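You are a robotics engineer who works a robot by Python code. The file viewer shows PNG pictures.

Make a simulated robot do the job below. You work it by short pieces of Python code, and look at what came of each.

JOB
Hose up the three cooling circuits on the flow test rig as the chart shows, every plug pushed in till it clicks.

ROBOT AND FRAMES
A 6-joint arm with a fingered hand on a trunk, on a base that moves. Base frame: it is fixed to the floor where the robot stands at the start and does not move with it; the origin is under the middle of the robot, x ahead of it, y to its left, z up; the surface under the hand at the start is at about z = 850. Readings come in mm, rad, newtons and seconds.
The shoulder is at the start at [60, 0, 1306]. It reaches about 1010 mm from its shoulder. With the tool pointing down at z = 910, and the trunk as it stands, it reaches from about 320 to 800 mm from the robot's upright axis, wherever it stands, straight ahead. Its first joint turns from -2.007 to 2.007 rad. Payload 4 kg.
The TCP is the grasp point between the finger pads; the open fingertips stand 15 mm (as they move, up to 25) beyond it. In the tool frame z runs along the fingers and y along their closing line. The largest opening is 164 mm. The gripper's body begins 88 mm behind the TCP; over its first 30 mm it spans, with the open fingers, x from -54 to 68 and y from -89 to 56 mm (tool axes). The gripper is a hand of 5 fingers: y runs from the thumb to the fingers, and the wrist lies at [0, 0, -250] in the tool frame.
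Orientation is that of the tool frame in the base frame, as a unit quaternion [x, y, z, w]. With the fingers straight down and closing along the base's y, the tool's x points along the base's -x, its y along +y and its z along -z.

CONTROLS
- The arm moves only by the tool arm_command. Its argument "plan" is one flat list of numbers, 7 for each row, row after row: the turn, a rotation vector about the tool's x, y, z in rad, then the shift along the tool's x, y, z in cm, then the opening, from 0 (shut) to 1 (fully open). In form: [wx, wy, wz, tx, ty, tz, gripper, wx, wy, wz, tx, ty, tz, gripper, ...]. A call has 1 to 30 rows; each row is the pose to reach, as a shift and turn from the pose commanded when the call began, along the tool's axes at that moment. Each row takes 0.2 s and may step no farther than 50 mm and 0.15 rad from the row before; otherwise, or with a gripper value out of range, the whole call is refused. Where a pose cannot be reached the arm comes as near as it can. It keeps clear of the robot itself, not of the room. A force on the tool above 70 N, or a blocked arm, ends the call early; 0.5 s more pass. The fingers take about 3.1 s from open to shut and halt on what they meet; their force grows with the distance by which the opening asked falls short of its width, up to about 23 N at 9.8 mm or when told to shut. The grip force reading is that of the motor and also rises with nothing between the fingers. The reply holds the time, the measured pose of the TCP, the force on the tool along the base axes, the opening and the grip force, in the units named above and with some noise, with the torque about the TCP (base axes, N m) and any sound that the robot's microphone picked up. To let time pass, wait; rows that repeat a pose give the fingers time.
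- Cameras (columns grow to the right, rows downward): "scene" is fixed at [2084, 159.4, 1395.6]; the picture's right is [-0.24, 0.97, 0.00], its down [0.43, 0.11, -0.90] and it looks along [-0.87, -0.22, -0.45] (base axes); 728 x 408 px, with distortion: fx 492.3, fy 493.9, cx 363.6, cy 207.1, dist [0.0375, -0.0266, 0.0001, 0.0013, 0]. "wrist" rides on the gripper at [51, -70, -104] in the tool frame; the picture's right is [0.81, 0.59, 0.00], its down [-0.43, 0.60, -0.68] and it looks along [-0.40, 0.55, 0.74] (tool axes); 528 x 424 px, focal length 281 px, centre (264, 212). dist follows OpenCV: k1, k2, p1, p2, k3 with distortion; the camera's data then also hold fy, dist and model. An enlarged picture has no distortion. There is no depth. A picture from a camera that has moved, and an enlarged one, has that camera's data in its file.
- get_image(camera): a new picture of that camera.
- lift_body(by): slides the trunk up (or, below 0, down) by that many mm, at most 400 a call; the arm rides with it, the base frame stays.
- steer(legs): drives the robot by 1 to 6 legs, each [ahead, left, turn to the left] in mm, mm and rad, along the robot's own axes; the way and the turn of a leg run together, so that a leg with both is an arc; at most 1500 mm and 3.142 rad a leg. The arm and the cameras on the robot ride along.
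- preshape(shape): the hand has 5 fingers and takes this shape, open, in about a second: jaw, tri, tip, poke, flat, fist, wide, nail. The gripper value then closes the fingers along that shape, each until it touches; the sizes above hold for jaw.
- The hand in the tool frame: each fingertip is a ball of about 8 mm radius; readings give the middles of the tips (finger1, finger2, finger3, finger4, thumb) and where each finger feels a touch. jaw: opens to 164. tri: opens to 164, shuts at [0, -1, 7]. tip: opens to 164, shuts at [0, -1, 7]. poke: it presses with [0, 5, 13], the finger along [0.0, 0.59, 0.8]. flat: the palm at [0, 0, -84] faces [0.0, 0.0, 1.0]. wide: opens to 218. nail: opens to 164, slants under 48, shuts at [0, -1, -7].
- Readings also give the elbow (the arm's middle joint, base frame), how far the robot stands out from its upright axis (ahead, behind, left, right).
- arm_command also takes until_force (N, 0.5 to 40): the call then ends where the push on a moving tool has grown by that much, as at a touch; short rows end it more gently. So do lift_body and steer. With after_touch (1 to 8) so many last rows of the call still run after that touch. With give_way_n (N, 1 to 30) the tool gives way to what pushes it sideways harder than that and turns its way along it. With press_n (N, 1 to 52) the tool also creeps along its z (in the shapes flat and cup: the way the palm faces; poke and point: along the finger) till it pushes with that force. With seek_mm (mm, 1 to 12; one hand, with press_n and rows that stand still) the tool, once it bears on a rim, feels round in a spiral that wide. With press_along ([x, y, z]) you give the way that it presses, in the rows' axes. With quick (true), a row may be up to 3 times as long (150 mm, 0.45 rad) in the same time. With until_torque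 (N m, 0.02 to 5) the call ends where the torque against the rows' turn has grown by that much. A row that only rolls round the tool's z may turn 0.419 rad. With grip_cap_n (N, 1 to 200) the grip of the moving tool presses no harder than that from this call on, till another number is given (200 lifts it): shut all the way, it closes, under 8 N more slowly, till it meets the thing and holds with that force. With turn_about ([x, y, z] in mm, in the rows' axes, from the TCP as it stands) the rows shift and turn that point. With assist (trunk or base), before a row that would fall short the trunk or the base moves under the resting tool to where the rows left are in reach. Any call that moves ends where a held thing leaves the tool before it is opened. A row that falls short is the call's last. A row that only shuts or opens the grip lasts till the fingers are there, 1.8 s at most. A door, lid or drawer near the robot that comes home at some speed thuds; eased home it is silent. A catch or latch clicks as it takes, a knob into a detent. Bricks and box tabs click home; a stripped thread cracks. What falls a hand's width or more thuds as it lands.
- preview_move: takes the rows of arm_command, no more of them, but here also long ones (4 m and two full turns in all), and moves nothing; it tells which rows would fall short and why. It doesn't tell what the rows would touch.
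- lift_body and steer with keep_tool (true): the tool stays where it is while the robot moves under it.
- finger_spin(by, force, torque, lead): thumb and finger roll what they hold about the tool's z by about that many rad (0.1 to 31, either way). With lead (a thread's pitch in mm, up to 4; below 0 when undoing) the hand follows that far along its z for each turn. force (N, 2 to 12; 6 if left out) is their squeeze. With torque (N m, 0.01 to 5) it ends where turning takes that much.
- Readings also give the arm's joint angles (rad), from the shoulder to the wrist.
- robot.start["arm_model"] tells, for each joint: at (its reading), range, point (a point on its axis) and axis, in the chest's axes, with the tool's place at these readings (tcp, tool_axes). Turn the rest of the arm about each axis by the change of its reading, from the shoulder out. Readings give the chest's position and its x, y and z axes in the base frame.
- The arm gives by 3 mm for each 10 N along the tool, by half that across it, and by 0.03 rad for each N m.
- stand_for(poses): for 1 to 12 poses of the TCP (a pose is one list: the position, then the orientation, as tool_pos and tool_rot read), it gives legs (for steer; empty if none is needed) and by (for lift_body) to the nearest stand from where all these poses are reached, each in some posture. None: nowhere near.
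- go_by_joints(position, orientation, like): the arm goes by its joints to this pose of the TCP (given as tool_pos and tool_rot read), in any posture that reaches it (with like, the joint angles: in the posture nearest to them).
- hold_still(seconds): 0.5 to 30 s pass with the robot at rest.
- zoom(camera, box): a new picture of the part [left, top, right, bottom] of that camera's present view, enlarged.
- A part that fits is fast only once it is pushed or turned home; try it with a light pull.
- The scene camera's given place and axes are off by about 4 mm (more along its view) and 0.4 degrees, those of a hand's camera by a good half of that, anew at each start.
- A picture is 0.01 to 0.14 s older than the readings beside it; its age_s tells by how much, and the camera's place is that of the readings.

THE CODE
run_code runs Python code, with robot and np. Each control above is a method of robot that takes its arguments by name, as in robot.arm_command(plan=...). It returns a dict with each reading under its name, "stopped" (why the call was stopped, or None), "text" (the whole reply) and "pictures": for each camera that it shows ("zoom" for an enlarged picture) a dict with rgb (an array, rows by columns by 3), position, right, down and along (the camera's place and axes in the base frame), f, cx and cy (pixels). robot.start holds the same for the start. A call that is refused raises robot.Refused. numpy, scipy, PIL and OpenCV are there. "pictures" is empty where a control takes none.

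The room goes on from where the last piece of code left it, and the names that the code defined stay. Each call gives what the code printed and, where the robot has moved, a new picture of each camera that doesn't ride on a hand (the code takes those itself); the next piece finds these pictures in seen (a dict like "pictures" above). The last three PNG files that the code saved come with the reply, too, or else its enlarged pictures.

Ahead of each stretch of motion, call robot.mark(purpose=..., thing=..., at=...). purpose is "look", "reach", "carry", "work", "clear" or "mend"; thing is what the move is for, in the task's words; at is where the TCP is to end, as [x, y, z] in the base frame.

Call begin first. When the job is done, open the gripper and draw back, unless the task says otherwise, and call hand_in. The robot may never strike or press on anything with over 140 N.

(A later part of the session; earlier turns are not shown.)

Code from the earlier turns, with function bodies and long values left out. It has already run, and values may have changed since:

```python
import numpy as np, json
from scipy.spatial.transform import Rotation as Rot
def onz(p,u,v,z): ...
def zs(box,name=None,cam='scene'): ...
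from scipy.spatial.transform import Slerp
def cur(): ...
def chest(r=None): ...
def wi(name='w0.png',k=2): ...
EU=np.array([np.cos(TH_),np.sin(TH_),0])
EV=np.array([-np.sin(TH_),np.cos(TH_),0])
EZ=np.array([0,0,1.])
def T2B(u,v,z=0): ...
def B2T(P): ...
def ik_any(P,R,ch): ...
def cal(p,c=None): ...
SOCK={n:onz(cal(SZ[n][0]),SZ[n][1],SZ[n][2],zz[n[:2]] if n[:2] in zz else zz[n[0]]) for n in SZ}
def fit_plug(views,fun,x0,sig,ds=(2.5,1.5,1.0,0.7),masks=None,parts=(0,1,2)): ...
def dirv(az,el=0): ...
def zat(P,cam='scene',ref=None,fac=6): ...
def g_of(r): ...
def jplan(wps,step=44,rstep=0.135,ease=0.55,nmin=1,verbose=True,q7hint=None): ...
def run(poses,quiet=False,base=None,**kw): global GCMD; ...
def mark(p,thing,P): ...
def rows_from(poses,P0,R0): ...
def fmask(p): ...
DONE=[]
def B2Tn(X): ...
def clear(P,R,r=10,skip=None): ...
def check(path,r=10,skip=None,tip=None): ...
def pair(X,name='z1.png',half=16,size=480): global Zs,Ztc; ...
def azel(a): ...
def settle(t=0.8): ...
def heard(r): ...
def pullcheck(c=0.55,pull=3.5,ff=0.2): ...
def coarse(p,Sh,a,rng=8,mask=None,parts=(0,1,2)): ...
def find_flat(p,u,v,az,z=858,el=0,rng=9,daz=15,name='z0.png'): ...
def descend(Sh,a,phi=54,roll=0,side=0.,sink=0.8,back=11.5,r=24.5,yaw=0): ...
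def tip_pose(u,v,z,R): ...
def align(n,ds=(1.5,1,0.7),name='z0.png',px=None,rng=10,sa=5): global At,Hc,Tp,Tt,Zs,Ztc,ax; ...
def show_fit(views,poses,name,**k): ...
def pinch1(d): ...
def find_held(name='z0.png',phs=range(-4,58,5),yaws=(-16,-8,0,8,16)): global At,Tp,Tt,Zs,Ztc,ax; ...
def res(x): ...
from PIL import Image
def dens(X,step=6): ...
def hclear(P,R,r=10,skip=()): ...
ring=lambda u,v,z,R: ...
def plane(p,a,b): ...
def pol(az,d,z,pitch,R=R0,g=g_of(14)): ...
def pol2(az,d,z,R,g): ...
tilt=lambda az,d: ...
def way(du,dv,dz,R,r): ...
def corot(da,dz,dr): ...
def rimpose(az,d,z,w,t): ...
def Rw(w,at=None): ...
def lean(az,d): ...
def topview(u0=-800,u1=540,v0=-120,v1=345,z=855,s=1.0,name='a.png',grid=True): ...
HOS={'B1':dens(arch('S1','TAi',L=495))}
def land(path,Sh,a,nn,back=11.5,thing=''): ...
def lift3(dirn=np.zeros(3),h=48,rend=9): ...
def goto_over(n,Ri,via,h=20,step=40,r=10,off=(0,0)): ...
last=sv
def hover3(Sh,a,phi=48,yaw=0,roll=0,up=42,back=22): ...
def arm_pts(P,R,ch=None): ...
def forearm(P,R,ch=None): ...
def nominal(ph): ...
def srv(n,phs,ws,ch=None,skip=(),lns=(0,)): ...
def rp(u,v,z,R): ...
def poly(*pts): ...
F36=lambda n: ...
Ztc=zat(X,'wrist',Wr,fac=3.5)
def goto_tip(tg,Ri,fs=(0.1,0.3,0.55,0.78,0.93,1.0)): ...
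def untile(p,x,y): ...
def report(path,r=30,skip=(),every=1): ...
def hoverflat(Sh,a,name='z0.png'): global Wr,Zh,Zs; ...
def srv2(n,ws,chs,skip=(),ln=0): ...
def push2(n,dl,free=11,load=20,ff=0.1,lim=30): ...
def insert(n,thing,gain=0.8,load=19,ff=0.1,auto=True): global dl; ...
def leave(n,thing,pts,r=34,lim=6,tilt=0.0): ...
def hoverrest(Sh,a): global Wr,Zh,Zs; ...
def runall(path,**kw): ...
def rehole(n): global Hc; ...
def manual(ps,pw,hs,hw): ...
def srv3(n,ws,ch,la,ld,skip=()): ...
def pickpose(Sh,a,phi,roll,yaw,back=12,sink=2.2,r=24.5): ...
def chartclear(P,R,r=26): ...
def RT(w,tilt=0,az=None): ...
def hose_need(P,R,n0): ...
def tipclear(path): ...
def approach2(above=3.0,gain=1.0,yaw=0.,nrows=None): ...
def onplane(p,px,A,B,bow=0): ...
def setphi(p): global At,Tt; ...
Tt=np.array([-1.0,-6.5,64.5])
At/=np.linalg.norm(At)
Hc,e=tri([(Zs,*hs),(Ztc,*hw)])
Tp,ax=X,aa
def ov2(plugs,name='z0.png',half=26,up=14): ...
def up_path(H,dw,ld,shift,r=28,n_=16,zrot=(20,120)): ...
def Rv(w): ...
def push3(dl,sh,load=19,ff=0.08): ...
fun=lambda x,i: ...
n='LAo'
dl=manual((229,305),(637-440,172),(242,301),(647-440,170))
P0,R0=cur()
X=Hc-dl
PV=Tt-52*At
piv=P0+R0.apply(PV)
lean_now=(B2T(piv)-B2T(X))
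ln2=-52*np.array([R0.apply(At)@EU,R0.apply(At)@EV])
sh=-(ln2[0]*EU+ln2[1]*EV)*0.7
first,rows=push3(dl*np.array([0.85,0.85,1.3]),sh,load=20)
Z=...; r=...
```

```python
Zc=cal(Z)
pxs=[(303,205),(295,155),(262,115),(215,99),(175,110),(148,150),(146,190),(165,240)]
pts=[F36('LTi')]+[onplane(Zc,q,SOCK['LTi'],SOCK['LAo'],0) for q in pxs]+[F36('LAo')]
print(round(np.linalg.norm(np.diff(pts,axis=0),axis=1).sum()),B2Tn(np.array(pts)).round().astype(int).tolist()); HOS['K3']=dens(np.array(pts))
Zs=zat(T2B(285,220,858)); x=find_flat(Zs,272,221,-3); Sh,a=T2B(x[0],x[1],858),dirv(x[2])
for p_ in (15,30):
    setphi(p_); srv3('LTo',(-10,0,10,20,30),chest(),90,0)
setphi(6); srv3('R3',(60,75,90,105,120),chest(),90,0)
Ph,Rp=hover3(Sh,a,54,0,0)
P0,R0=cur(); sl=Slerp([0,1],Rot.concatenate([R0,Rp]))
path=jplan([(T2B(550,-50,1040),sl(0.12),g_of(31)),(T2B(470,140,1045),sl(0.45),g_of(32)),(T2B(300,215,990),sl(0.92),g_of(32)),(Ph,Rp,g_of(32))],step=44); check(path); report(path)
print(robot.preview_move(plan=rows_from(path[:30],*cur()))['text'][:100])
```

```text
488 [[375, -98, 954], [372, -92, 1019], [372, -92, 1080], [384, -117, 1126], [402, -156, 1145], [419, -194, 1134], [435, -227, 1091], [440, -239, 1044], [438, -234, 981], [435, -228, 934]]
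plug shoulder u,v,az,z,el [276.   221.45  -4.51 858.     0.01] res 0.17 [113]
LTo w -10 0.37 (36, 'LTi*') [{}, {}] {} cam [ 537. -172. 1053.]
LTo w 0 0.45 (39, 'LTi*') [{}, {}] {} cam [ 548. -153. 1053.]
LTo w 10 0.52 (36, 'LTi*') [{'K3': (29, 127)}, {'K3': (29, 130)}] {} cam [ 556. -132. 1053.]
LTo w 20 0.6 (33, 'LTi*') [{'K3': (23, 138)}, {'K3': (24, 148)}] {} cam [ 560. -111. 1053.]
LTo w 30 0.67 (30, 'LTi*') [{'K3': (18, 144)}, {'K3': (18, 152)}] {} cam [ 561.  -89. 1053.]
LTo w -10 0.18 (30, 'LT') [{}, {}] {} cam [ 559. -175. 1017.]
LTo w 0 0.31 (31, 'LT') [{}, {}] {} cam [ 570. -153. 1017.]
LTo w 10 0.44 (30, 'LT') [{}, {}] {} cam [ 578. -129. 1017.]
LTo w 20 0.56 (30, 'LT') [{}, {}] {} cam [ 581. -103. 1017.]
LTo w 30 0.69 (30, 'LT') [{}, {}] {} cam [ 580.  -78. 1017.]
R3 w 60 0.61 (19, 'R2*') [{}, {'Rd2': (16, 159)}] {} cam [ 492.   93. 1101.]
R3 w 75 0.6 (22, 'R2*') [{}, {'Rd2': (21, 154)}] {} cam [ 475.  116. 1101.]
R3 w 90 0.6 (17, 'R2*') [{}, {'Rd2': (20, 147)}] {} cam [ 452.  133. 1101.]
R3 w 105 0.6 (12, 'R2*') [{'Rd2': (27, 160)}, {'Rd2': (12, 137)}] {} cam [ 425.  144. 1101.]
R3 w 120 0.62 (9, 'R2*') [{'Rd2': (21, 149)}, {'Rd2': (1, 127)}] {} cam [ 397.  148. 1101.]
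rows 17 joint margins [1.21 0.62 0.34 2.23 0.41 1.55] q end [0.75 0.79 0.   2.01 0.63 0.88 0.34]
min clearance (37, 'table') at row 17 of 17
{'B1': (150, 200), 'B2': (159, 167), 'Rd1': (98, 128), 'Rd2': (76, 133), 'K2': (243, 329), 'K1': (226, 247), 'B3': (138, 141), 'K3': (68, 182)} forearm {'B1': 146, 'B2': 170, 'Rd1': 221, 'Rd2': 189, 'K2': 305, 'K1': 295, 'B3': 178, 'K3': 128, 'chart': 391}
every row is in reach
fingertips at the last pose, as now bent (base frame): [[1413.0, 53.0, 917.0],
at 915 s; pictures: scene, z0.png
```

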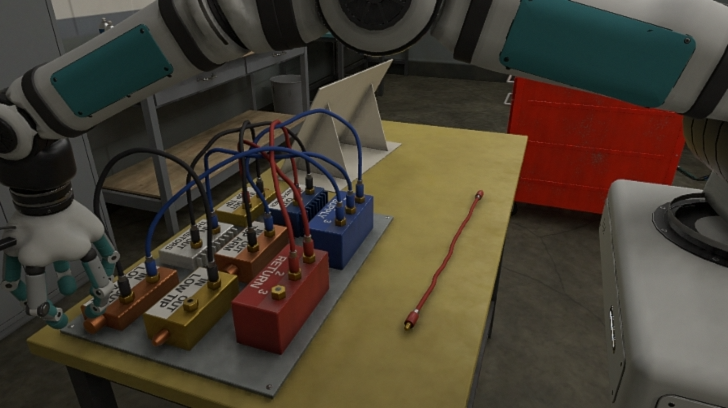

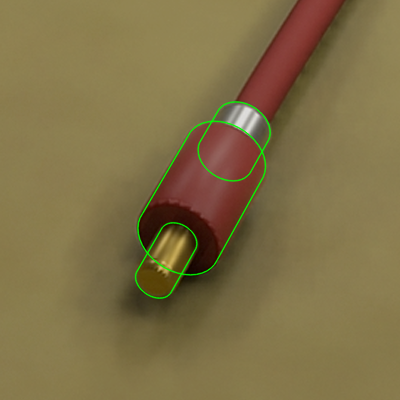

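```python
mark('reach','red hose plug',Ph)
r=run(path); print(heard(r)); Sh,a=hoverflat(Sh,a); print(B2T(Sh),azel(a))
```

```text
t 919.4 stop None pos [1405.6, 86.4, 917.6] F [0.4, 0.8, 0.2] T [0.0, -0.03, 0.03] w 46.0 gf 0.0 q [0.742, 0.784, 0.0, 2.019, 0.637, 0.874, 0.344]
[]
plug shoulder u,v,az,z,el [275.16 218.73 355.   858.    -0.  ] res 0.16 [143]
[275.16 218.73 858.  ] (np.float64(355.0013946456799), np.float64(0.0))
at 919 s; pictures: scene, a.png, z0.png
```

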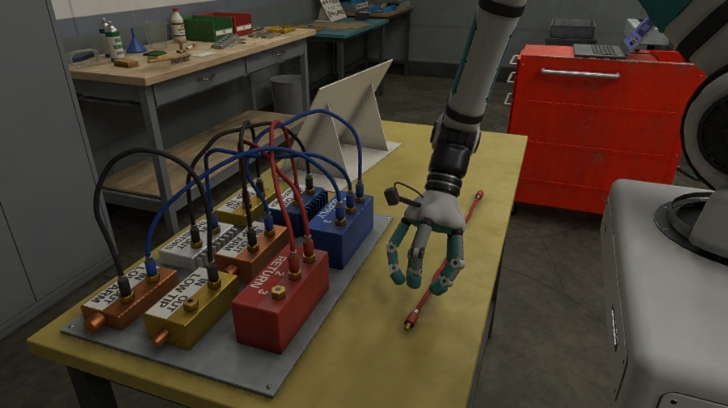

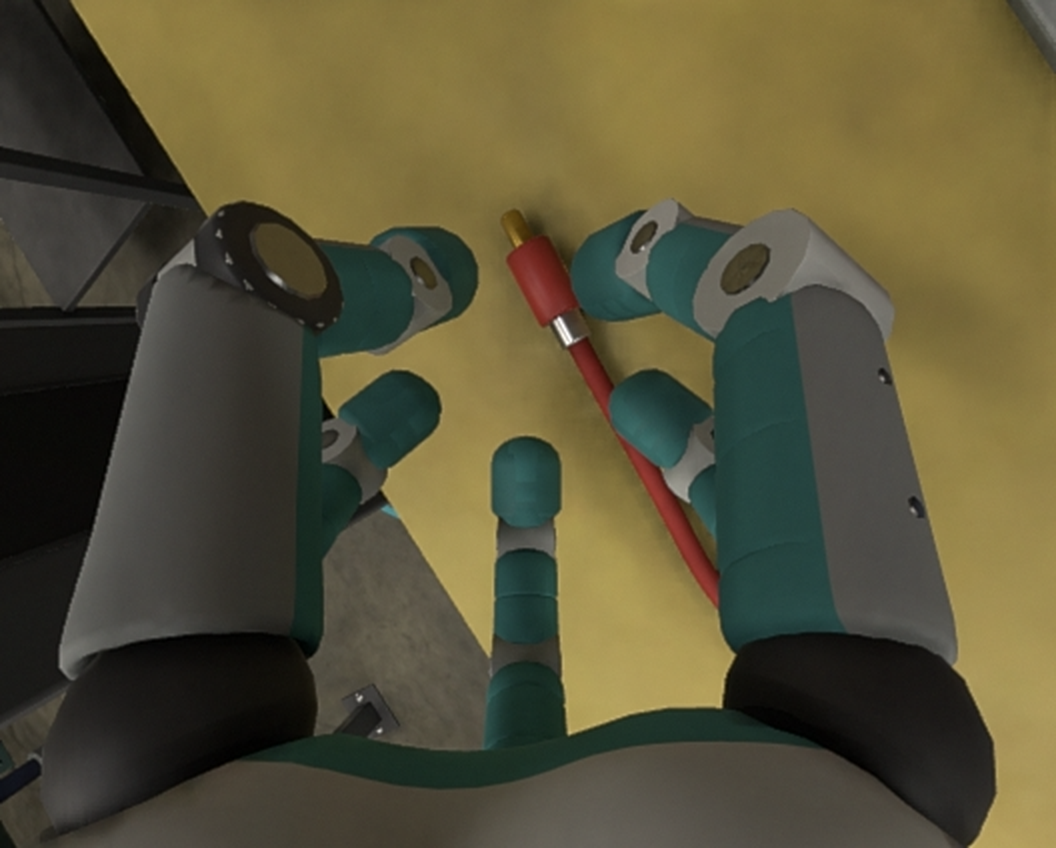

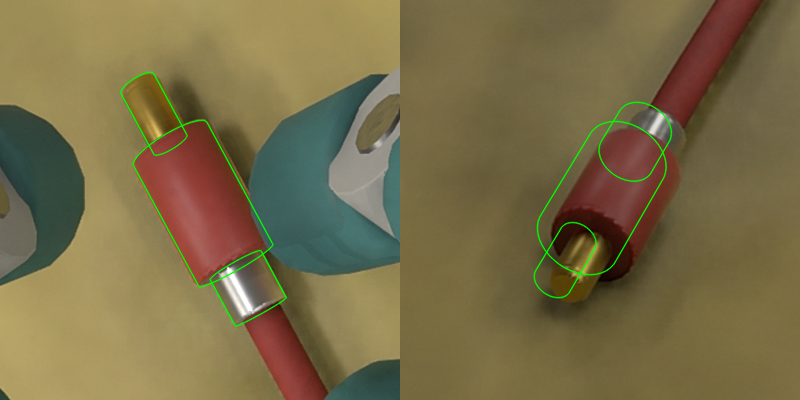

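```python
path,nn=descend(Sh,a,phi=54,sink=0.6,back=14); check(path)
r=land(path,Sh,a,nn,14,'red hose plug')
```

```text
min clearance (-2, 'table') at row 6 of 6
t 921.1 stop None pos [1423.4, 80.9, 873.2] F [1.3, -0.4, 5.2] T [0.02, 0.08, 0.0] w 34.0 gf 0.0 q [0.702, 0.89, 0.0, 1.998, 0.716, 0.799, 0.281]
[[23.4, -6.5, 6.1], [13.5, 17.0, 6.2], [-13.7, 17.6, 6.1], [-23.8, -7.9, 5.7], [-0.3, -25.5, 6.4]] [None, [13.0, 24.7, 11.0], [-13.5, 25.0, 11.0], None, None] []
tips z 857.3 857.0 ahead 3.6 side 0.2 down 0.9
at 921 s; pictures: scene, z1.png
```

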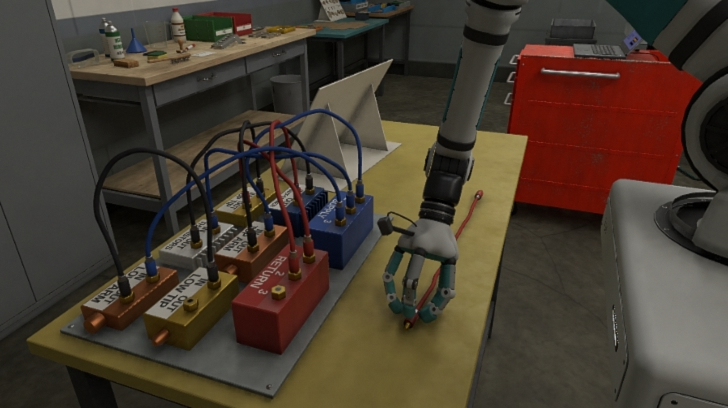

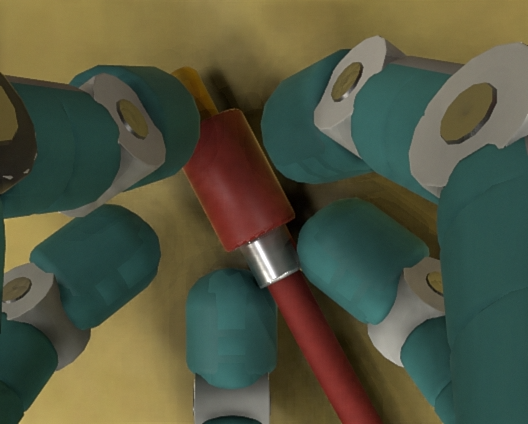

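```python
r=pinch1(nn*1.6-a*4.2)
mark('carry','red hose plug',cur()[0]+55*(EZ+0.15*dirv(0)))
r=lift3(dirv(0)*0.15,h=55,rend=9); settle(3.0); find_held(); print(Tt,At)
```

```text
t 922.0 stop None pos [1421.4, 80.0, 871.2] F [-0.4, -0.7, 0.8] T [0.02, 0.03, 0.0] w 30.6 gf 2.8 q [0.709, 0.899, 0.0, 1.988, 0.709, 0.803, 0.283]
[[18.6, -5.7, 4.8], [12.1, 14.1, 4.4], [-11.2, 13.9, 5.9], [-18.6, -5.7, 4.5], [0.2, -20.6, 4.8]] [None, [6.9, 16.8, 7.6], [-7.3, 14.6, 6.1], None, None]
t 924.2 stop None pos [1428.4, 79.6, 927.3] F [-0.8, -0.4, -0.9] T [0.0, -0.02, 0.0] w 19.0 gf 7.9 q [0.698, 0.744, 0.0, 2.07, 0.674, 0.857, 0.349]
[[9.6, -4.0, 3.5], [11.2, 9.1, 5.5], [-10.9, 8.6, 4.8], [-10.3, -3.9, 2.8], [0.3, -12.1, 4.1]] [None, [6.9, 7.2, 4.5], [-6.5, 8.3, 5.6], None, None]
coarse 46 0 3.65 e 0.7
tip [323.09 217.53 905.17] axis(uvz) [ 0.97 -0.1  -0.22] res 0.23 [94, 59] | tool: shoulder [-1.65  0.56 14.03] axis [ 0.02 -0.66  0.75] phi 41.6
spacing 22.1 behind shoulder 12.1 axis outside pinch by -0.3 side -2.0
[ -0.99 -25.31  43.2 ] [ 0.02 -0.66  0.75]
at 927 s; pictures: scene, z0.png
```

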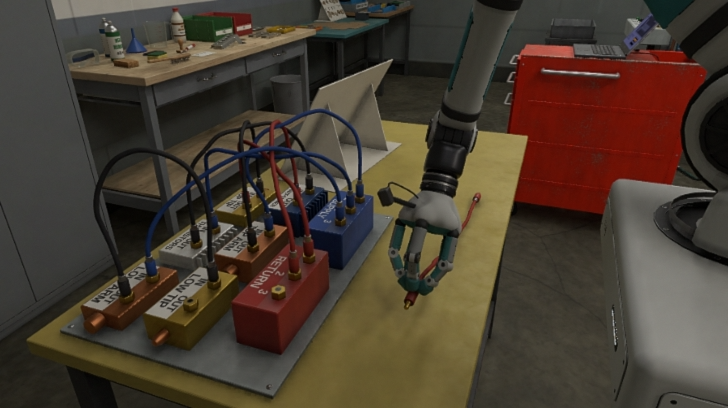

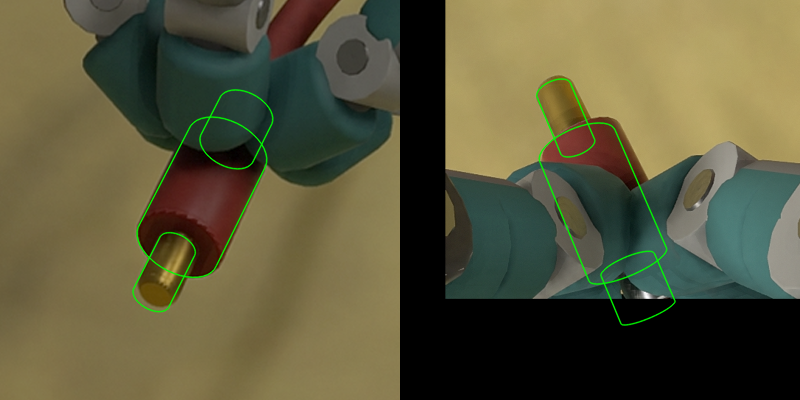

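```python
n='LTo'; t=B2T(SOCK[n]); srv3(n,(-10,0,10,20,30),chest(),90,0)
Ri=Rw(10)
wps=[tip_pose(430,215,1060,RT(-5,68)),tip_pose(560,160,1175,RT(-10,58,-12)),tip_pose(585,50,1170,RT(-14,45,-22)),tip_pose(520,-40,1085,RT(-8,25,-35)),tip_pose(448,-90,990,RT(5,6,-45)),tip_pose(t[0],t[1],t[2]+20,Ri)]
path=jplan(wps,step=36); check(path); report(path); print(tipclear(path)); print([round(float(ik_any(P,R,chest())[1]),2) for P,R,g in path])
print(robot.preview_move(plan=rows_from(path[:30],*cur()))['text'][:300])
```

```text
LTo w -10 -0.04 (20, 'LT') [{}, {}] {} cam [ 562. -181.  987.]
LTo w 0 0.13 (20, 'LT') [{}, {}] {} cam [ 574. -157.  987.]
LTo w 10 0.28 (20, 'LT') [{}, {}] {} cam [ 583. -132.  987.]
LTo w 20 0.43 (20, 'LT') [{}, {}] {} cam [ 586. -106.  987.]
LTo w 30 0.57 (20, 'LT') [{}, {}] {} cam [586. -80. 987.]
rows 25 joint margins [1.27 0.24 0.23 2.06 0.26 0.7 ] q end [-0.31  1.07  0.    1.2  -0.8   1.15  2.14]
min clearance (47, 'LTo*') at row 25 of 25
{'B1': (156, 216), 'B2': (168, 185), 'Rd1': (119, 126), 'Rd2': (128, 124), 'K2': (195, 318), 'K1': (165, 247), 'B3': (100, 155), 'K3': (41, 152)} forearm {'B1': 152, 'B2': 175, 'Rd1': 221, 'Rd2': 211, 'K2': 312, 'K1': 306, 'B3': 180, 'K3': 166, 'chart': 405}
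[181, 173, 168, 171, 179, 189, 196, 205, 219, 238, 260, 284, 290, 280, 256, 225, 193, 163, 136, 109, 86, 67, 57, 51, 49]
[0.49, 0.44, 0.38, 0.32, 0.27, 0.23, 0.23, 0.24, 0.26, 0.28, 0.25, 0.24, 0.31, 0.4, 0.4, 0.38, 0.36, 0.35, 0.33, 0.31, 0.28, 0.27, 0.26, 0.26, 0.26]
every row is in reach
fingertips at the last pose, as now bent (base frame): [[1565.0, -263.0, 982.0], [1553.0, -266.0, 988.0], [1552.0, -244.0, 989.0], [1564.0, -244.0, 982.0], [1569.0, -253.0, 976.0]]
at 929 s; pictures: scene
```

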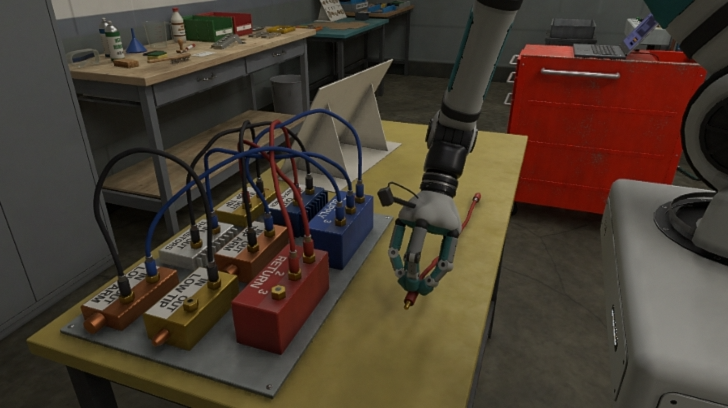

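```python
Ri=Rw(12)
wps=[tip_pose(420,215,1070,RT(-5,68)),tip_pose(555,160,1210,RT(-10,58,-12)),tip_pose(597,65,1220,RT(-16,47,-22)),tip_pose(535,-25,1115,RT(-10,28,-35)),tip_pose(450,-88,995,RT(6,6,-45)),tip_pose(t[0],t[1],t[2]+20,Ri)]
path=jplan(wps,step=33); check(path); report(path)
txt=robot.preview_move(plan=rows_from(path[:30],*cur()))['text']; print(len(path),txt[:60])
if txt.startswith('every') and len(path)<=30:
    mark('carry','red hose plug to LOW TIP OUT',path[-1][0])
    r=run(path); print(heard(r),r['fingertips']); settle(0.8)
    d=align(n); Z=zs([100,80,480,380],'b.png')
```

```text
rows 29 joint margins [1.26 0.2  0.24 2.04 0.27 0.69] q end [-0.32  1.05  0.    1.24 -0.82  1.12  2.13]
min clearance (47, 'LTo*') at row 29 of 29
{'B1': (156, 216), 'B2': (168, 185), 'Rd1': (120, 127), 'Rd2': (130, 125), 'K2': (196, 320), 'K1': (164, 247), 'B3': (100, 155), 'K3': (40, 156)} forearm {'B1': 152, 'B2': 175, 'Rd1': 222, 'Rd2': 213, 'K2': 312, 'K1': 306, 'B3': 180, 'K3': 168, 'chart': 405}
29 every row is in reach
fingertips at the last pose, as now be
t 937.1 stop None pos [1563.2, -255.4, 986.1] F [-0.2, 0.1, 0.3] T [-0.02, -0.01, -0.04] w 17.2 gf 8.0 q [-0.316, 1.042, 0.0, 1.236, -0.819, 1.131, 2.131]
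[] [[9.2, -4.3, 3.7], [10.6, 7.8, 6.1], [-11.6, 10.2, 5.5], [-10.3, -3.9, 2.8], [0.3, -12.1, 4.1]]
coarse 2.87 (8, -4) 0.38
tip [ 437.29 -103.72  936.26] axis(uvz) [ 0.02 -0.04 -1.  ] res 0.22 [55, 71] | tool: shoulder [-1.64 -1.16 15.28] axis [ 0.06 -0.67  0.74] phi 42.5
spacing 22.3 behind shoulder 13.8 axis outside pinch by -1.1 side -1.9
hole [434.03 -98.67 917.49] vs map [-1.16 -0.79 -0.01] e 0.81 r,score [(5.19, 0.46), (5.17, 0.4)] | hole-tip [ -3.26   5.05 -18.76] tilt 2.4
at 940 s; pictures: scene, z0.png, b.png
```

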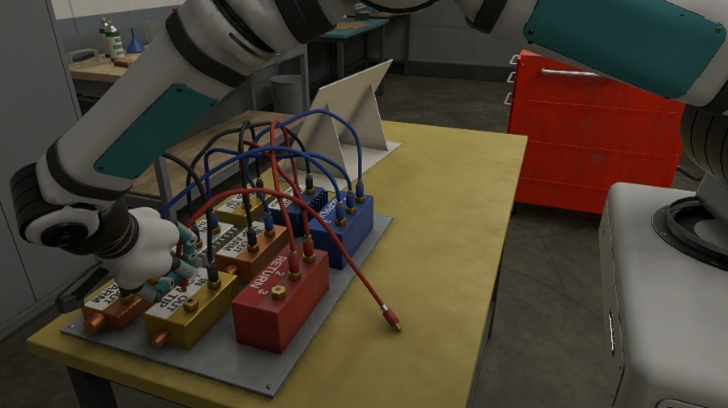

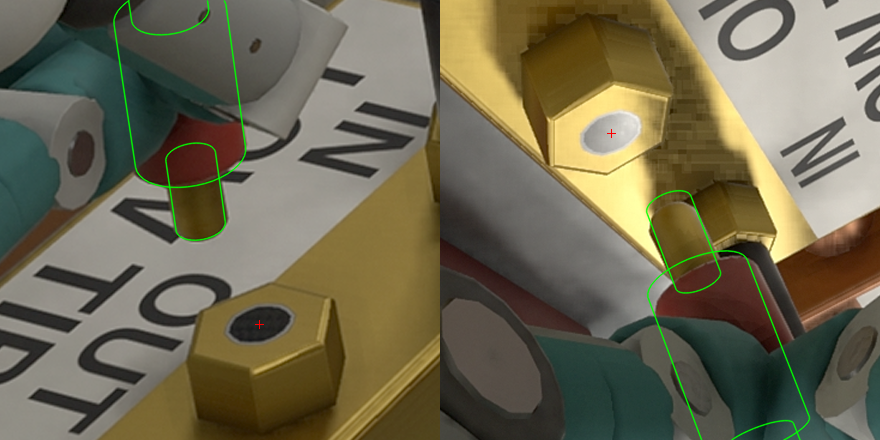

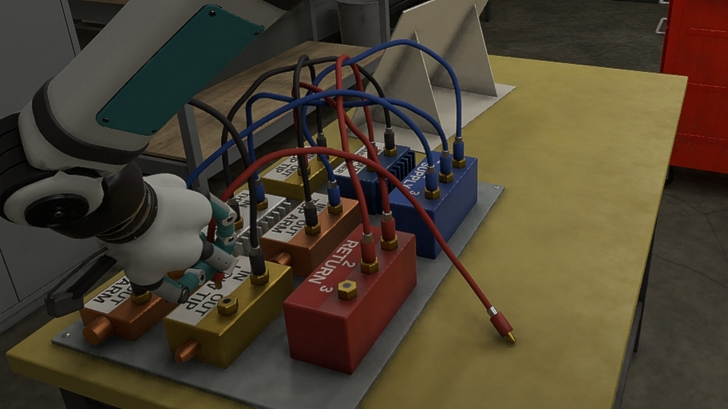

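```python
px=[untile(Zs,200,229),untile(Ztc,675-440,220)]
d=align(n,px=px,ds=(0.8,0.6),sa=4)
P,R=cur(); f=np.array(last['fingertips']); m=P+R.apply((f[1]+f[2])/2); print('pinch-tip',(B2T(m)-B2T(Tp)).round(1))
```

```text
e [1.3684126117433826, 1.3684126117434652]
tip [ 437.25 -103.54  937.06] axis(uvz) [ 0.01 -0.03 -1.  ] res 0.2 [42, 68] | tool: shoulder [-1.66 -1.01 14.32] axis [ 0.05 -0.66  0.74] phi 41.8
spacing 22.3 behind shoulder 12.9 axis outside pinch by -1.8 side -1.8
hole [434.03 -98.67 917.49] vs map [-1.16 -0.79 -0.01] e 0.81 r,score [(5.19, 0.46), (5.17, 0.4)] | hole-tip [ -3.22   4.87 -19.57] tilt 2.0
pinch-tip [-1.8 -0.4 52. ]
at 942 s; pictures: z0.png
```

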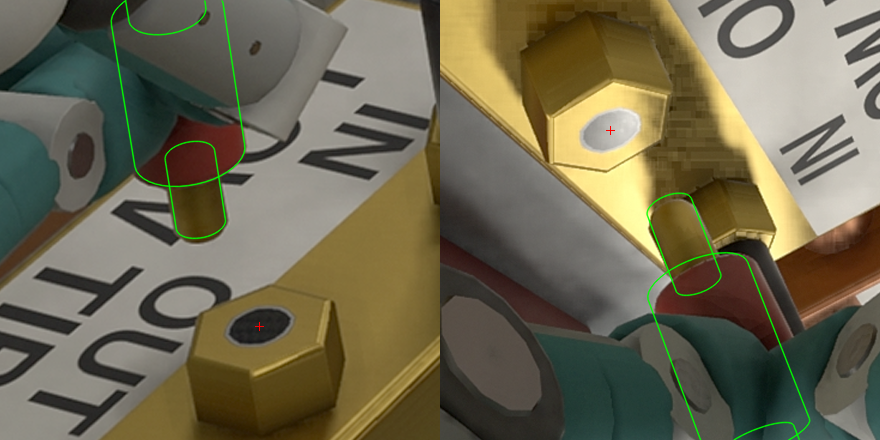

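```python
mark('carry','red hose plug to LOW TIP OUT',cur()[0]+Hc-Tp+3*EZ)
insert(n,'red hose plug in LOW TIP OUT',gain=0.3,auto=False)
```

```text
t 943.2 stop None pos [1560.0, -248.3, 969.6] F [-0.5, 0.4, -0.1] T [-0.01, -0.03, 0.01] w 17.2 gf 8.3 q [-0.312, 1.061, 0.0, 1.246, -0.827, 1.114, 2.147]
tip [433.01 -96.69 919.37] axis(uvz) [ 0.04  0.08 -1.  ] res 0.23 [39, 58] | tool: shoulder [ 2.6   0.45 17.64] axis [-0.04 -0.7   0.71] phi 44.8
hole-tip [ 1.01 -1.98 -1.88]
at 945 s; pictures: scene, b.png, z0.png
```

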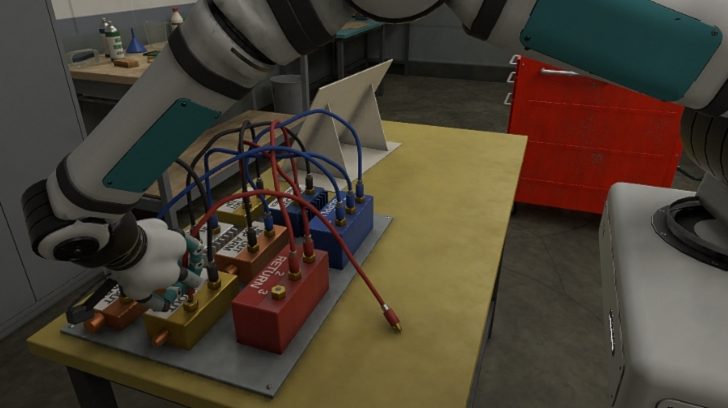

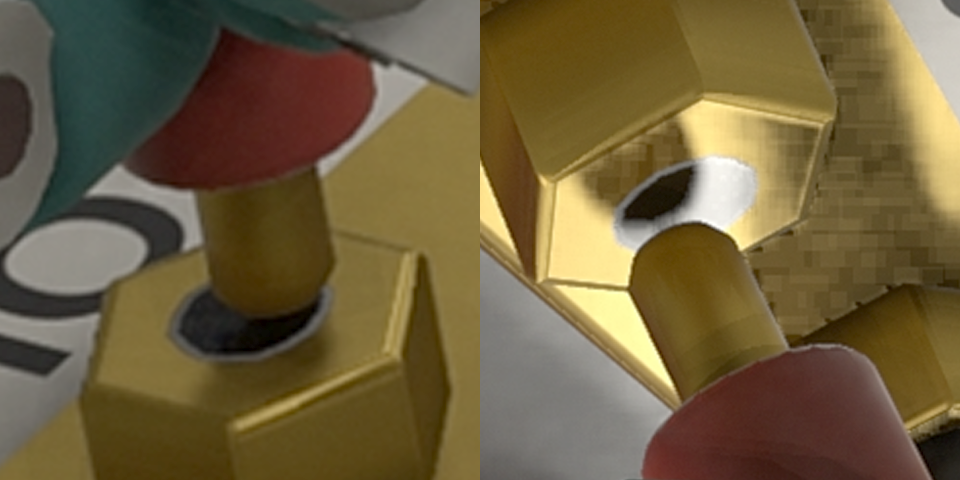

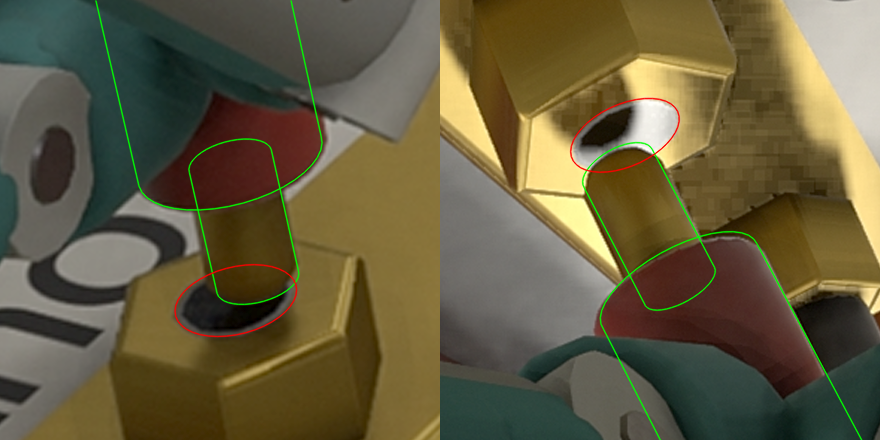

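```python
d2=manual((250,288),(619-440,163),(236,300),(625-440,135)); dl=(dl+d2)/2; print(dl)
mark('work','red hose plug in LOW TIP OUT',cur()[0]-20*EZ)
r=push2(n,np.r_[dl[:2]*0.85,0],free=9-dl[2],load=21,ff=0.1)
if 'snap' in r['text']:
    mark('work','red hose plug in LOW TIP OUT',cur()[0]+5*EZ)
    r=pullcheck(c=0.68,pull=5); pair(Hc+8*EZ,half=28)
    P0,R0=cur()
    for d_,z in ((0,0),(30,15),(70,40),(110,70)):
        P=P0+dirv(14)*d_+z*EZ; print(d_,hclear(P,R0,30),clear(P,R0,30,n),round(float(ik_any(P,R0,chest())[1]),2))
```

```text
hole-tip [ 0.29 -1.65 -1.8 ] [0.16883091293421157, 0.16883091293430996]
[ 0.47 -1.87 -1.84]
t 948.1 stop None pos [1564.2, -250.3, 948.2] F [2.2, 0.6, 20.0] T [-0.06, 0.2, 0.03] w 17.3 gf 8.2 q [-0.319, 1.115, 0.0, 1.215, -0.845, 1.103, 2.176]
HEARD ['heard: snap'] moved [  4.17  -1.74 -22.97] [[9.2, -1.7, 3.4], [10.3, 9.8, 6.4], [-10.8, 10.8, 5.5], [-8.9, -2.4, 3.7], [0.3, -12.1, 4.1]]
t 949.8 stop None pos [1561.3, -250.5, 952.5] F [2.6, 2.0, -10.0] T [0.01, -0.12, -0.03] w 16.6 gf 8.0 q [-0.312, 1.098, 0.0, 1.223, -0.829, 1.105, 2.155]
moved [-2.9 -0.2  4.3] []
0 {'B1': (212, 366), 'B2': (223, 363), 'Rd1': (153, 304), 'Rd2': (120, 260), 'K2': (185, 318), 'K1': (153, 306), 'B3': (91, 209), 'K3': (33, 154)} (12, 'LT') 0.3
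30 {'B1': (243, 395), 'B2': (248, 391), 'Rd1': (172, 328), 'Rd2': (133, 282), 'K2': (214, 348), 'K1': (184, 336), 'B3': (116, 240), 'K3': (63, 183)} (32, 'LT') 0.27
70 {'B1': (286, 436), 'B2': (283, 428), 'Rd1': (204, 363), 'Rd2': (160, 316), 'K2': (255, 390), 'K1': (226, 377), 'B3': (155, 283), 'K3': (103, 221)} (76, 'LT') 0.2
110 {'B1': (330, 479), 'B2': (320, 466), 'Rd1': (240, 401), 'Rd2': (196, 353), 'K2': (299, 433), 'K1': (270, 419), 'B3': (198, 327), 'K3': (143, 259)} (125, 'LT') 0.13
at 950 s; pictures: scene, z1.png
```

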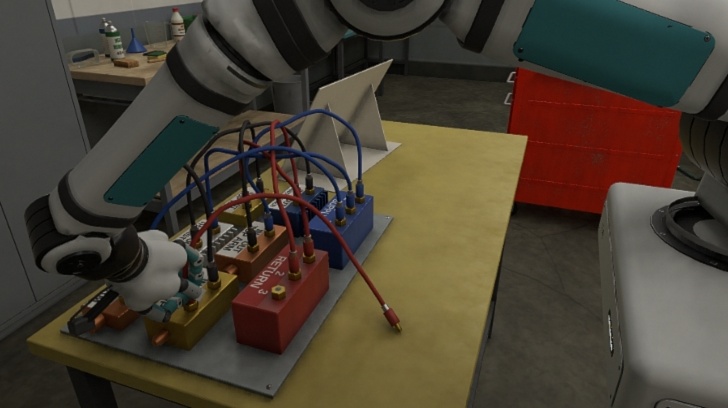

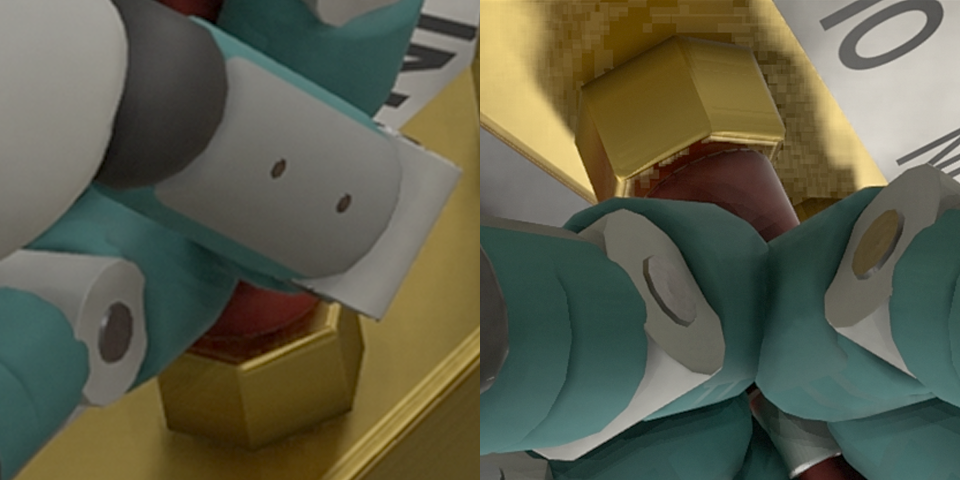

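```python
DONE.append('LTo')
r=leave(n,'red hose plug in LOW TIP OUT',[(0,50,25),(15,50,35)],r=28)
Z=zs([100,80,480,380],'b.png'); Zc=cal(Z); X=onz(Zc,502,325,866); print(B2T(X)); Zs=zat(X); Image.fromarray(Zs['rgb']).save('z1.png')
```

```text
min clearance (14, 'LT') at row 1 of 24
w 12 [0.3, 0.28, 0.25, 0.23, 0.21, 0.19]
t 956.5 stop None pos [1658.6, -226.4, 1014.1] F [0.4, -0.8, -1.4] T [0.0, 0.0, -0.01] w 39.6 gf 0.0 q [-0.466, 0.99, 0.0, 1.257, -0.744, 1.239, 2.19]
[]
[306.97 190.99 866.  ]
at 957 s; pictures: scene, b.png, z1.png
```

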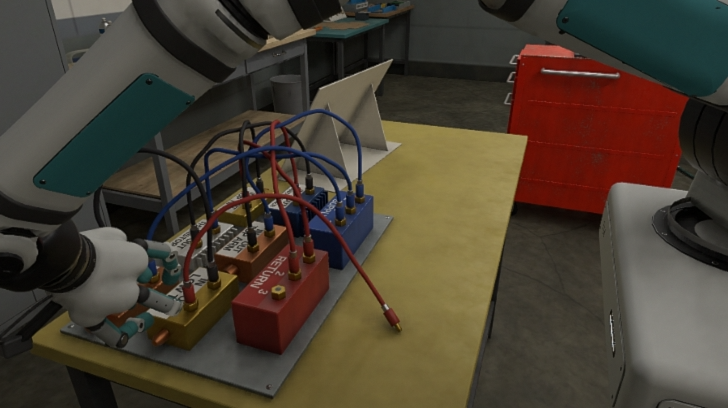

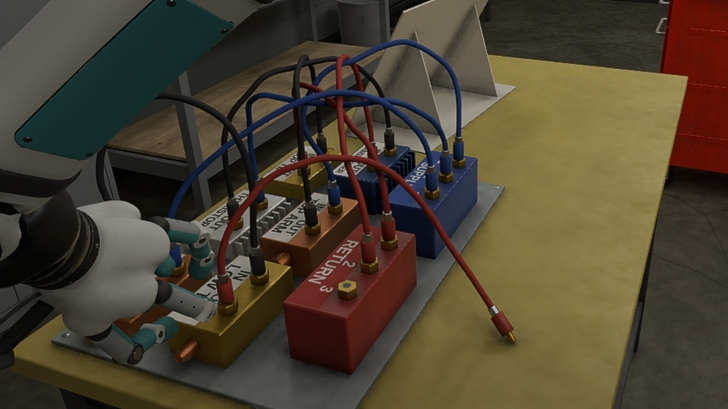

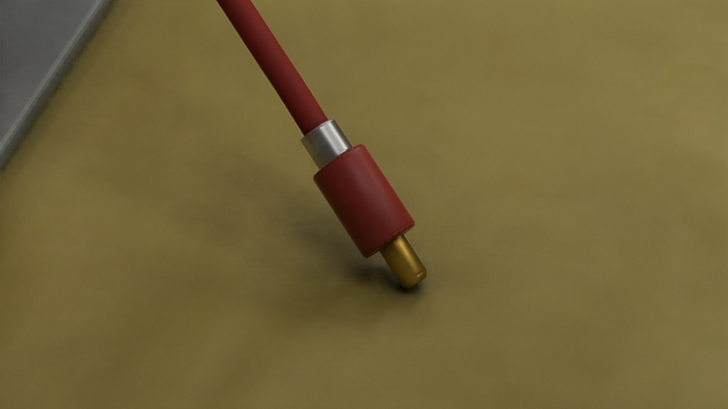

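```python
Tn=onz(Zs,414,279,853.5); t=B2T(Tn); print('nose',t.round(1))
for z in np.arange(865,892,3.0):
    S_=onz(Zs,339,163,z); print(z,B2T(S_).round(1),np.round(azel(Tn-S_)),round(np.linalg.norm(Tn-S_),1))
best=None
for az0,el0 in ((50,-22),(56,-32),(64,-42)):
    x,e,E=fit_plug([Zs],fun,[t[0],t[1],az0,el0],np.array([3,3,8,8]),masks=[fmask(Zs)],ds=(2,1.2,0.8)); sc=coarse(Zs,*fun(x,0),0.1,fmask(Zs))[1]; print(x.round(1),sc)
    if best is None or sc>best[0]: best=(sc,x)
Sh,a=fun(best[1],0); show_fit([Zs],[(Sh,a)],'z0.png'); print(B2T(Sh))
for q in [(480,290),(455,250),(425,205),(385,172),(335,158),(285,168),(245,200),(225,245)]:
    print(q,[B2T(onz(Zc,*q,z)).round()[:2].tolist() for z in (900,950,1000,1050,1080)])
```

```text
nose [316.2 208.5 853.5]
865.0 [290.2 178.7 865. ] [ 49. -16.] 41.2
868.0 [293.8 179.7 868. ] [ 52. -22.] 39.2
871.0 [297.4 180.8 871. ] [ 56. -28.] 37.8
874.0 [301.  181.9 874. ] [ 60. -34.] 36.9
877.0 [304.6 182.9 877. ] [ 66. -40.] 36.6
880.0 [308.2 184.  880. ] [ 72. -46.] 37.0
883.0 [311.8 185.1 883. ] [ 79. -51.] 37.9
886.0 [315.4 186.2 886. ] [ 88. -55.] 39.5
889.0 [318.9 187.2 889. ] [ 97. -59.] 41.5
[317.1 209.6  66.2 -39.8] 2.3105204105377197
[317.3 209.8  63.9 -37.1] 2.3035740852355957
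[317.2 209.6  66.1 -40. ] 2.3277368545532227
[305.16 182.3  878.56]
(480, 290) [[294.0, 158.0], [358.0, 179.0], [421.0, 201.0], [485.0, 222.0], [523.0, 234.0]]
(455, 250) [[223.0, 99.0], [294.0, 126.0], [365.0, 153.0], [436.0, 180.0], [478.0, 197.0]]
(425, 205) [[126.0, 14.0], [207.0, 50.0], [287.0, 86.0], [368.0, 122.0], [417.0, 143.0]]
(385, 172) [[49.0, -89.0], [137.0, -43.0], [226.0, 3.0], [314.0, 50.0], [367.0, 77.0]]
(335, 158) [[31.0, -192.0], [121.0, -135.0], [211.0, -78.0], [302.0, -22.0], [356.0, 12.0]]
(285, 168) [[93.0, -249.0], [177.0, -187.0], [261.0, -124.0], [345.0, -62.0], [395.0, -25.0]]
(245, 200) [[206.0, -244.0], [279.0, -183.0], [351.0, -121.0], [424.0, -59.0], [467.0, -22.0]]
(225, 245) [[319.0, -194.0], [380.0, -137.0], [441.0, -80.0], [502.0, -23.0], [539.0, 11.0]]
at 957 s; pictures: z0.png
```

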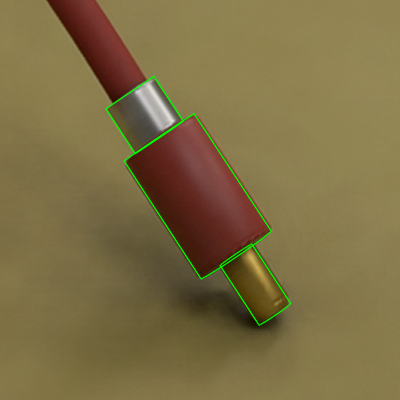

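```python
HOS['Rd3']=poly(F36('LTo'),(433,-92,990),(418,-68,1045),(385,-35,1073),(345,5,1073),(314,50,1050),(292,88,1003),(288,122,945),(295,158,900))
Ph,Rp=hover3(Sh,a,46,0,0)
P0,R0=cur(); sl=Slerp([0,1],Rot.concatenate([R0,Rp]))
path=jplan([(T2B(525,80,1030),sl(0.35),g_of(30)),(T2B(430,205,995),sl(0.75),g_of(31)),(T2B(345,222,955),sl(0.97),g_of(31)),(Ph,Rp,g_of(31))],step=42); check(path); report(path)
hc=[min(min(v) for v in hclear(P,R,31).values()) for P,R,g in path]; txt=robot.preview_move(plan=rows_from(path[:30],*cur()))['text']; print(hc,txt[:60],B2T(Ph))
if min(hc[:-3])>18 and min(hc)>3 and txt.startswith('every'):
    mark('reach','second plug of the red hose',Ph)
    r=run(path); print(heard(r)); Sh0,a0=Sh.copy(),a.copy(); Sh,a=hoverrest(Sh,a)
```

```text
rows 13 joint margins [1.49 0.6  0.15 2.13 0.21 0.82] q end [0.28 0.51 0.   2.26 0.02 0.44 0.09]
min clearance (73, 'table') at row 13 of 13
{'B1': (221, 342), 'B2': (189, 310), 'Rd1': (92, 206), 'Rd2': (89, 192), 'K2': (294, 426), 'K1': (234, 342), 'B3': (152, 275), 'K3': (135, 258), 'Rd3': (28, 157)} forearm {'B1': 216, 'B2': 227, 'Rd1': 177, 'Rd2': 155, 'K2': 353, 'K1': 276, 'B3': 194, 'K3': 248, 'Rd3': 137, 'chart': 501}
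[80, 84, 94, 113, 139, 146, 144, 134, 109, 80, 57, 36, 28] every row is in reach
fingertips at the last pose, as now be [313.78 201.8  940.34]
t 960.2 stop None pos [1459.6, 58.5, 941.9] F [1.0, -0.3, -0.5] T [0.0, 0.01, 0.03] w 43.9 gf 0.0 q [0.276, 0.508, 0.0, 2.258, 0.023, 0.443, 0.098]
[]
rest fits [(2.07, [299.3, 178.9, 63.0, -38.8, 0.9]), (2.06, [299.8, 179.4, 63.6, -41.0, 0.4]), (2.06, [299.3, 178.9, 62.9, -38.8, 0.8])]
wrist only [299.29 178.92 877.24] [ 63. -39.] with scene [298.18 178.17 875.  ] [ 61. -34.] 38.4
at 960 s; pictures: scene, a.png, z0.png
```

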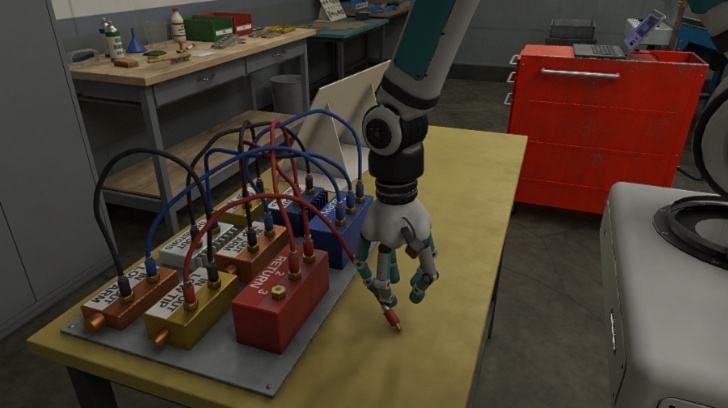

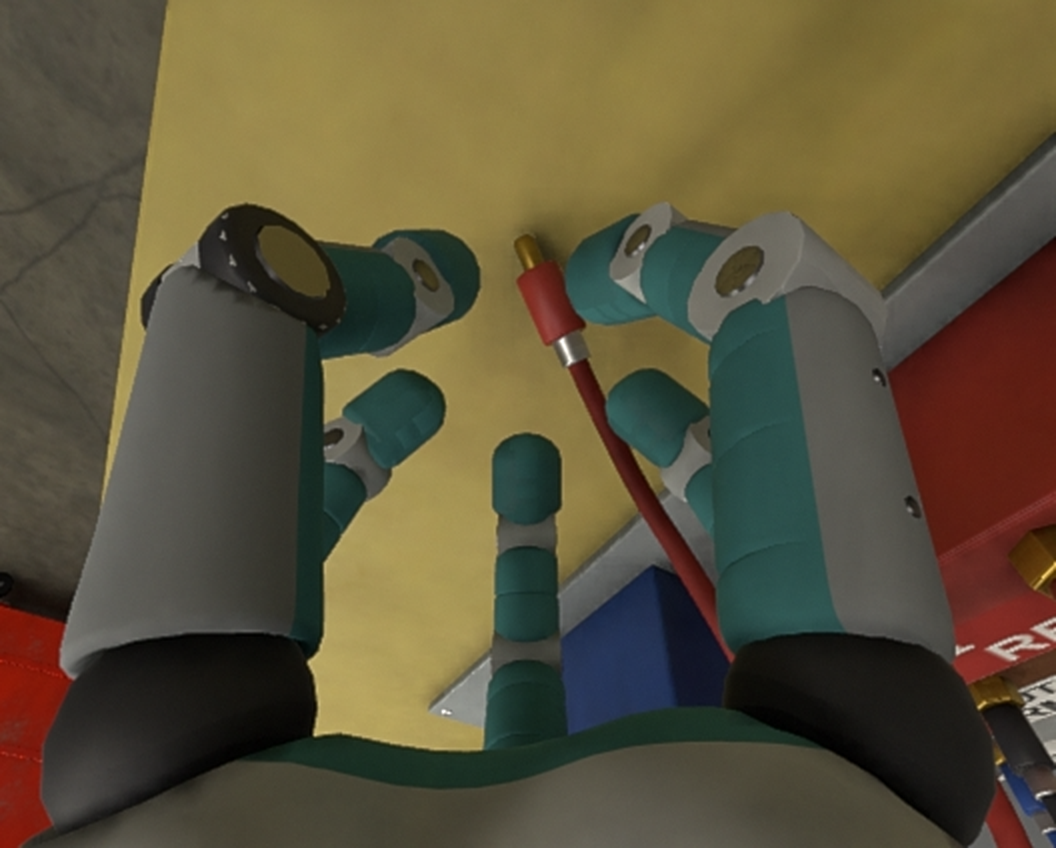

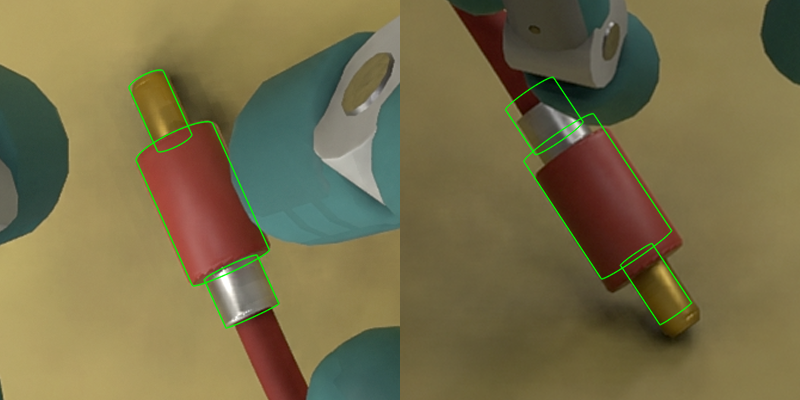

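```python
Sh=T2B(298.6,178.5,875.8); a=dirv(62,-36)
path,nn=descend(Sh,a,phi=47,sink=2.3,back=13); check(path)
r=land(path,Sh,a,nn,13,'second plug of the red hose')
```

```text
min clearance (22, 'table') at row 6 of 6
t 961.7 stop None pos [1446.6, 44.4, 887.7] F [0.3, -0.1, -0.2] T [-0.01, -0.02, -0.01] w 33.8 gf 0.0 q [0.302, 0.7, 0.0, 2.124, 0.058, 0.438, 0.108]
[[22.7, -6.6, 5.5], [15.3, 19.2, 7.0], [-14.6, 20.5, 7.3], [-22.9, -7.9, 5.9], [0.0, -25.2, 5.7]] None []
tips z 878.5 877.9 ahead 1.4 side -1.2 down 5.5
at 962 s; pictures: scene, z1.png
```

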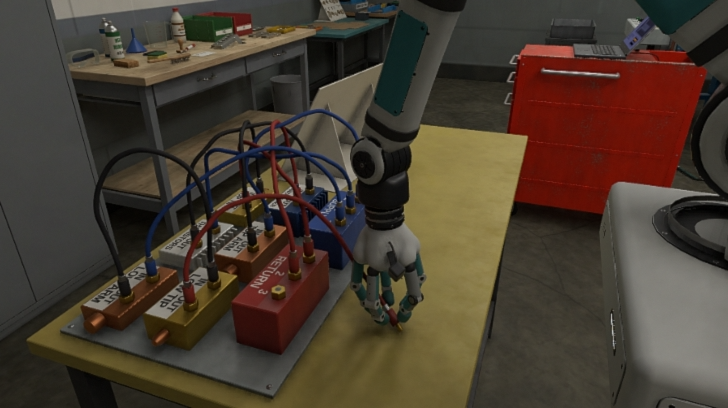

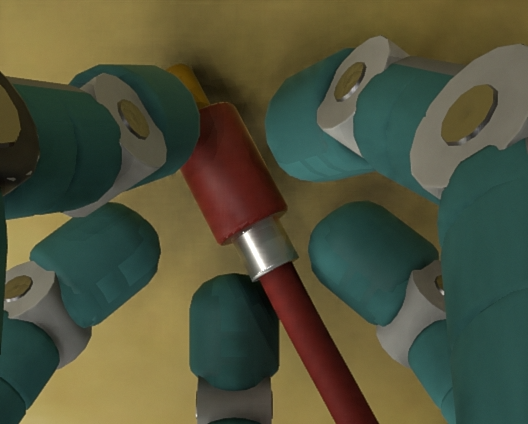

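```python
r=pinch1(nn*1.4-a*2.0)
mark('carry','second plug of the red hose',cur()[0]+55*(EZ+dirv(0)*0.5))
r=lift3(dirv(0)*0.5,h=55,rend=9); settle(2.8); find_held(); print(Tt,At)
```

```text
t 963.6 stop None pos [1445.5, 42.4, 888.0] F [-0.2, -0.3, -0.1] T [-0.04, 0.03, 0.0] w 17.9 gf 0.0 q [0.302, 0.702, 0.0, 2.117, 0.058, 0.442, 0.108]
[[14.4, -4.7, 5.2], [11.1, 11.7, 6.8], [-10.7, 11.7, 6.9], [-14.7, -4.9, 4.1], [-0.1, -15.9, 6.4]] None
t 965.8 stop None pos [1473.2, 39.9, 941.3] F [-0.9, 0.4, -0.9] T [-0.01, 0.02, -0.01] w 12.4 gf 0.0 q [0.239, 0.546, 0.0, 2.18, 0.063, 0.532, 0.169]
[[12.8, -4.7, 6.4], [12.0, 12.5, 7.2], [-10.2, 12.0, 7.1], [-8.0, -3.0, 8.2], [-0.1, -15.9, 6.4]] [None, None, None, [-7.1, 1.2, 11.0], None]
coarse 6 0 2.77 e 0.9
tip [326.19 183.77 883.37] axis(uvz) [-0.01  0.14 -0.99] res 0.18 [85, 20] | tool: shoulder [ 0.86  6.44 18.2 ] axis [-0.07 -0.    1.  ] phi 0.0
spacing 22.2 behind shoulder 11.0 axis outside pinch by -5.8 side 0.8
[-2.03  6.42 57.1 ] [-0.07 -0.    1.  ]
at 968 s; pictures: scene, z0.png
```

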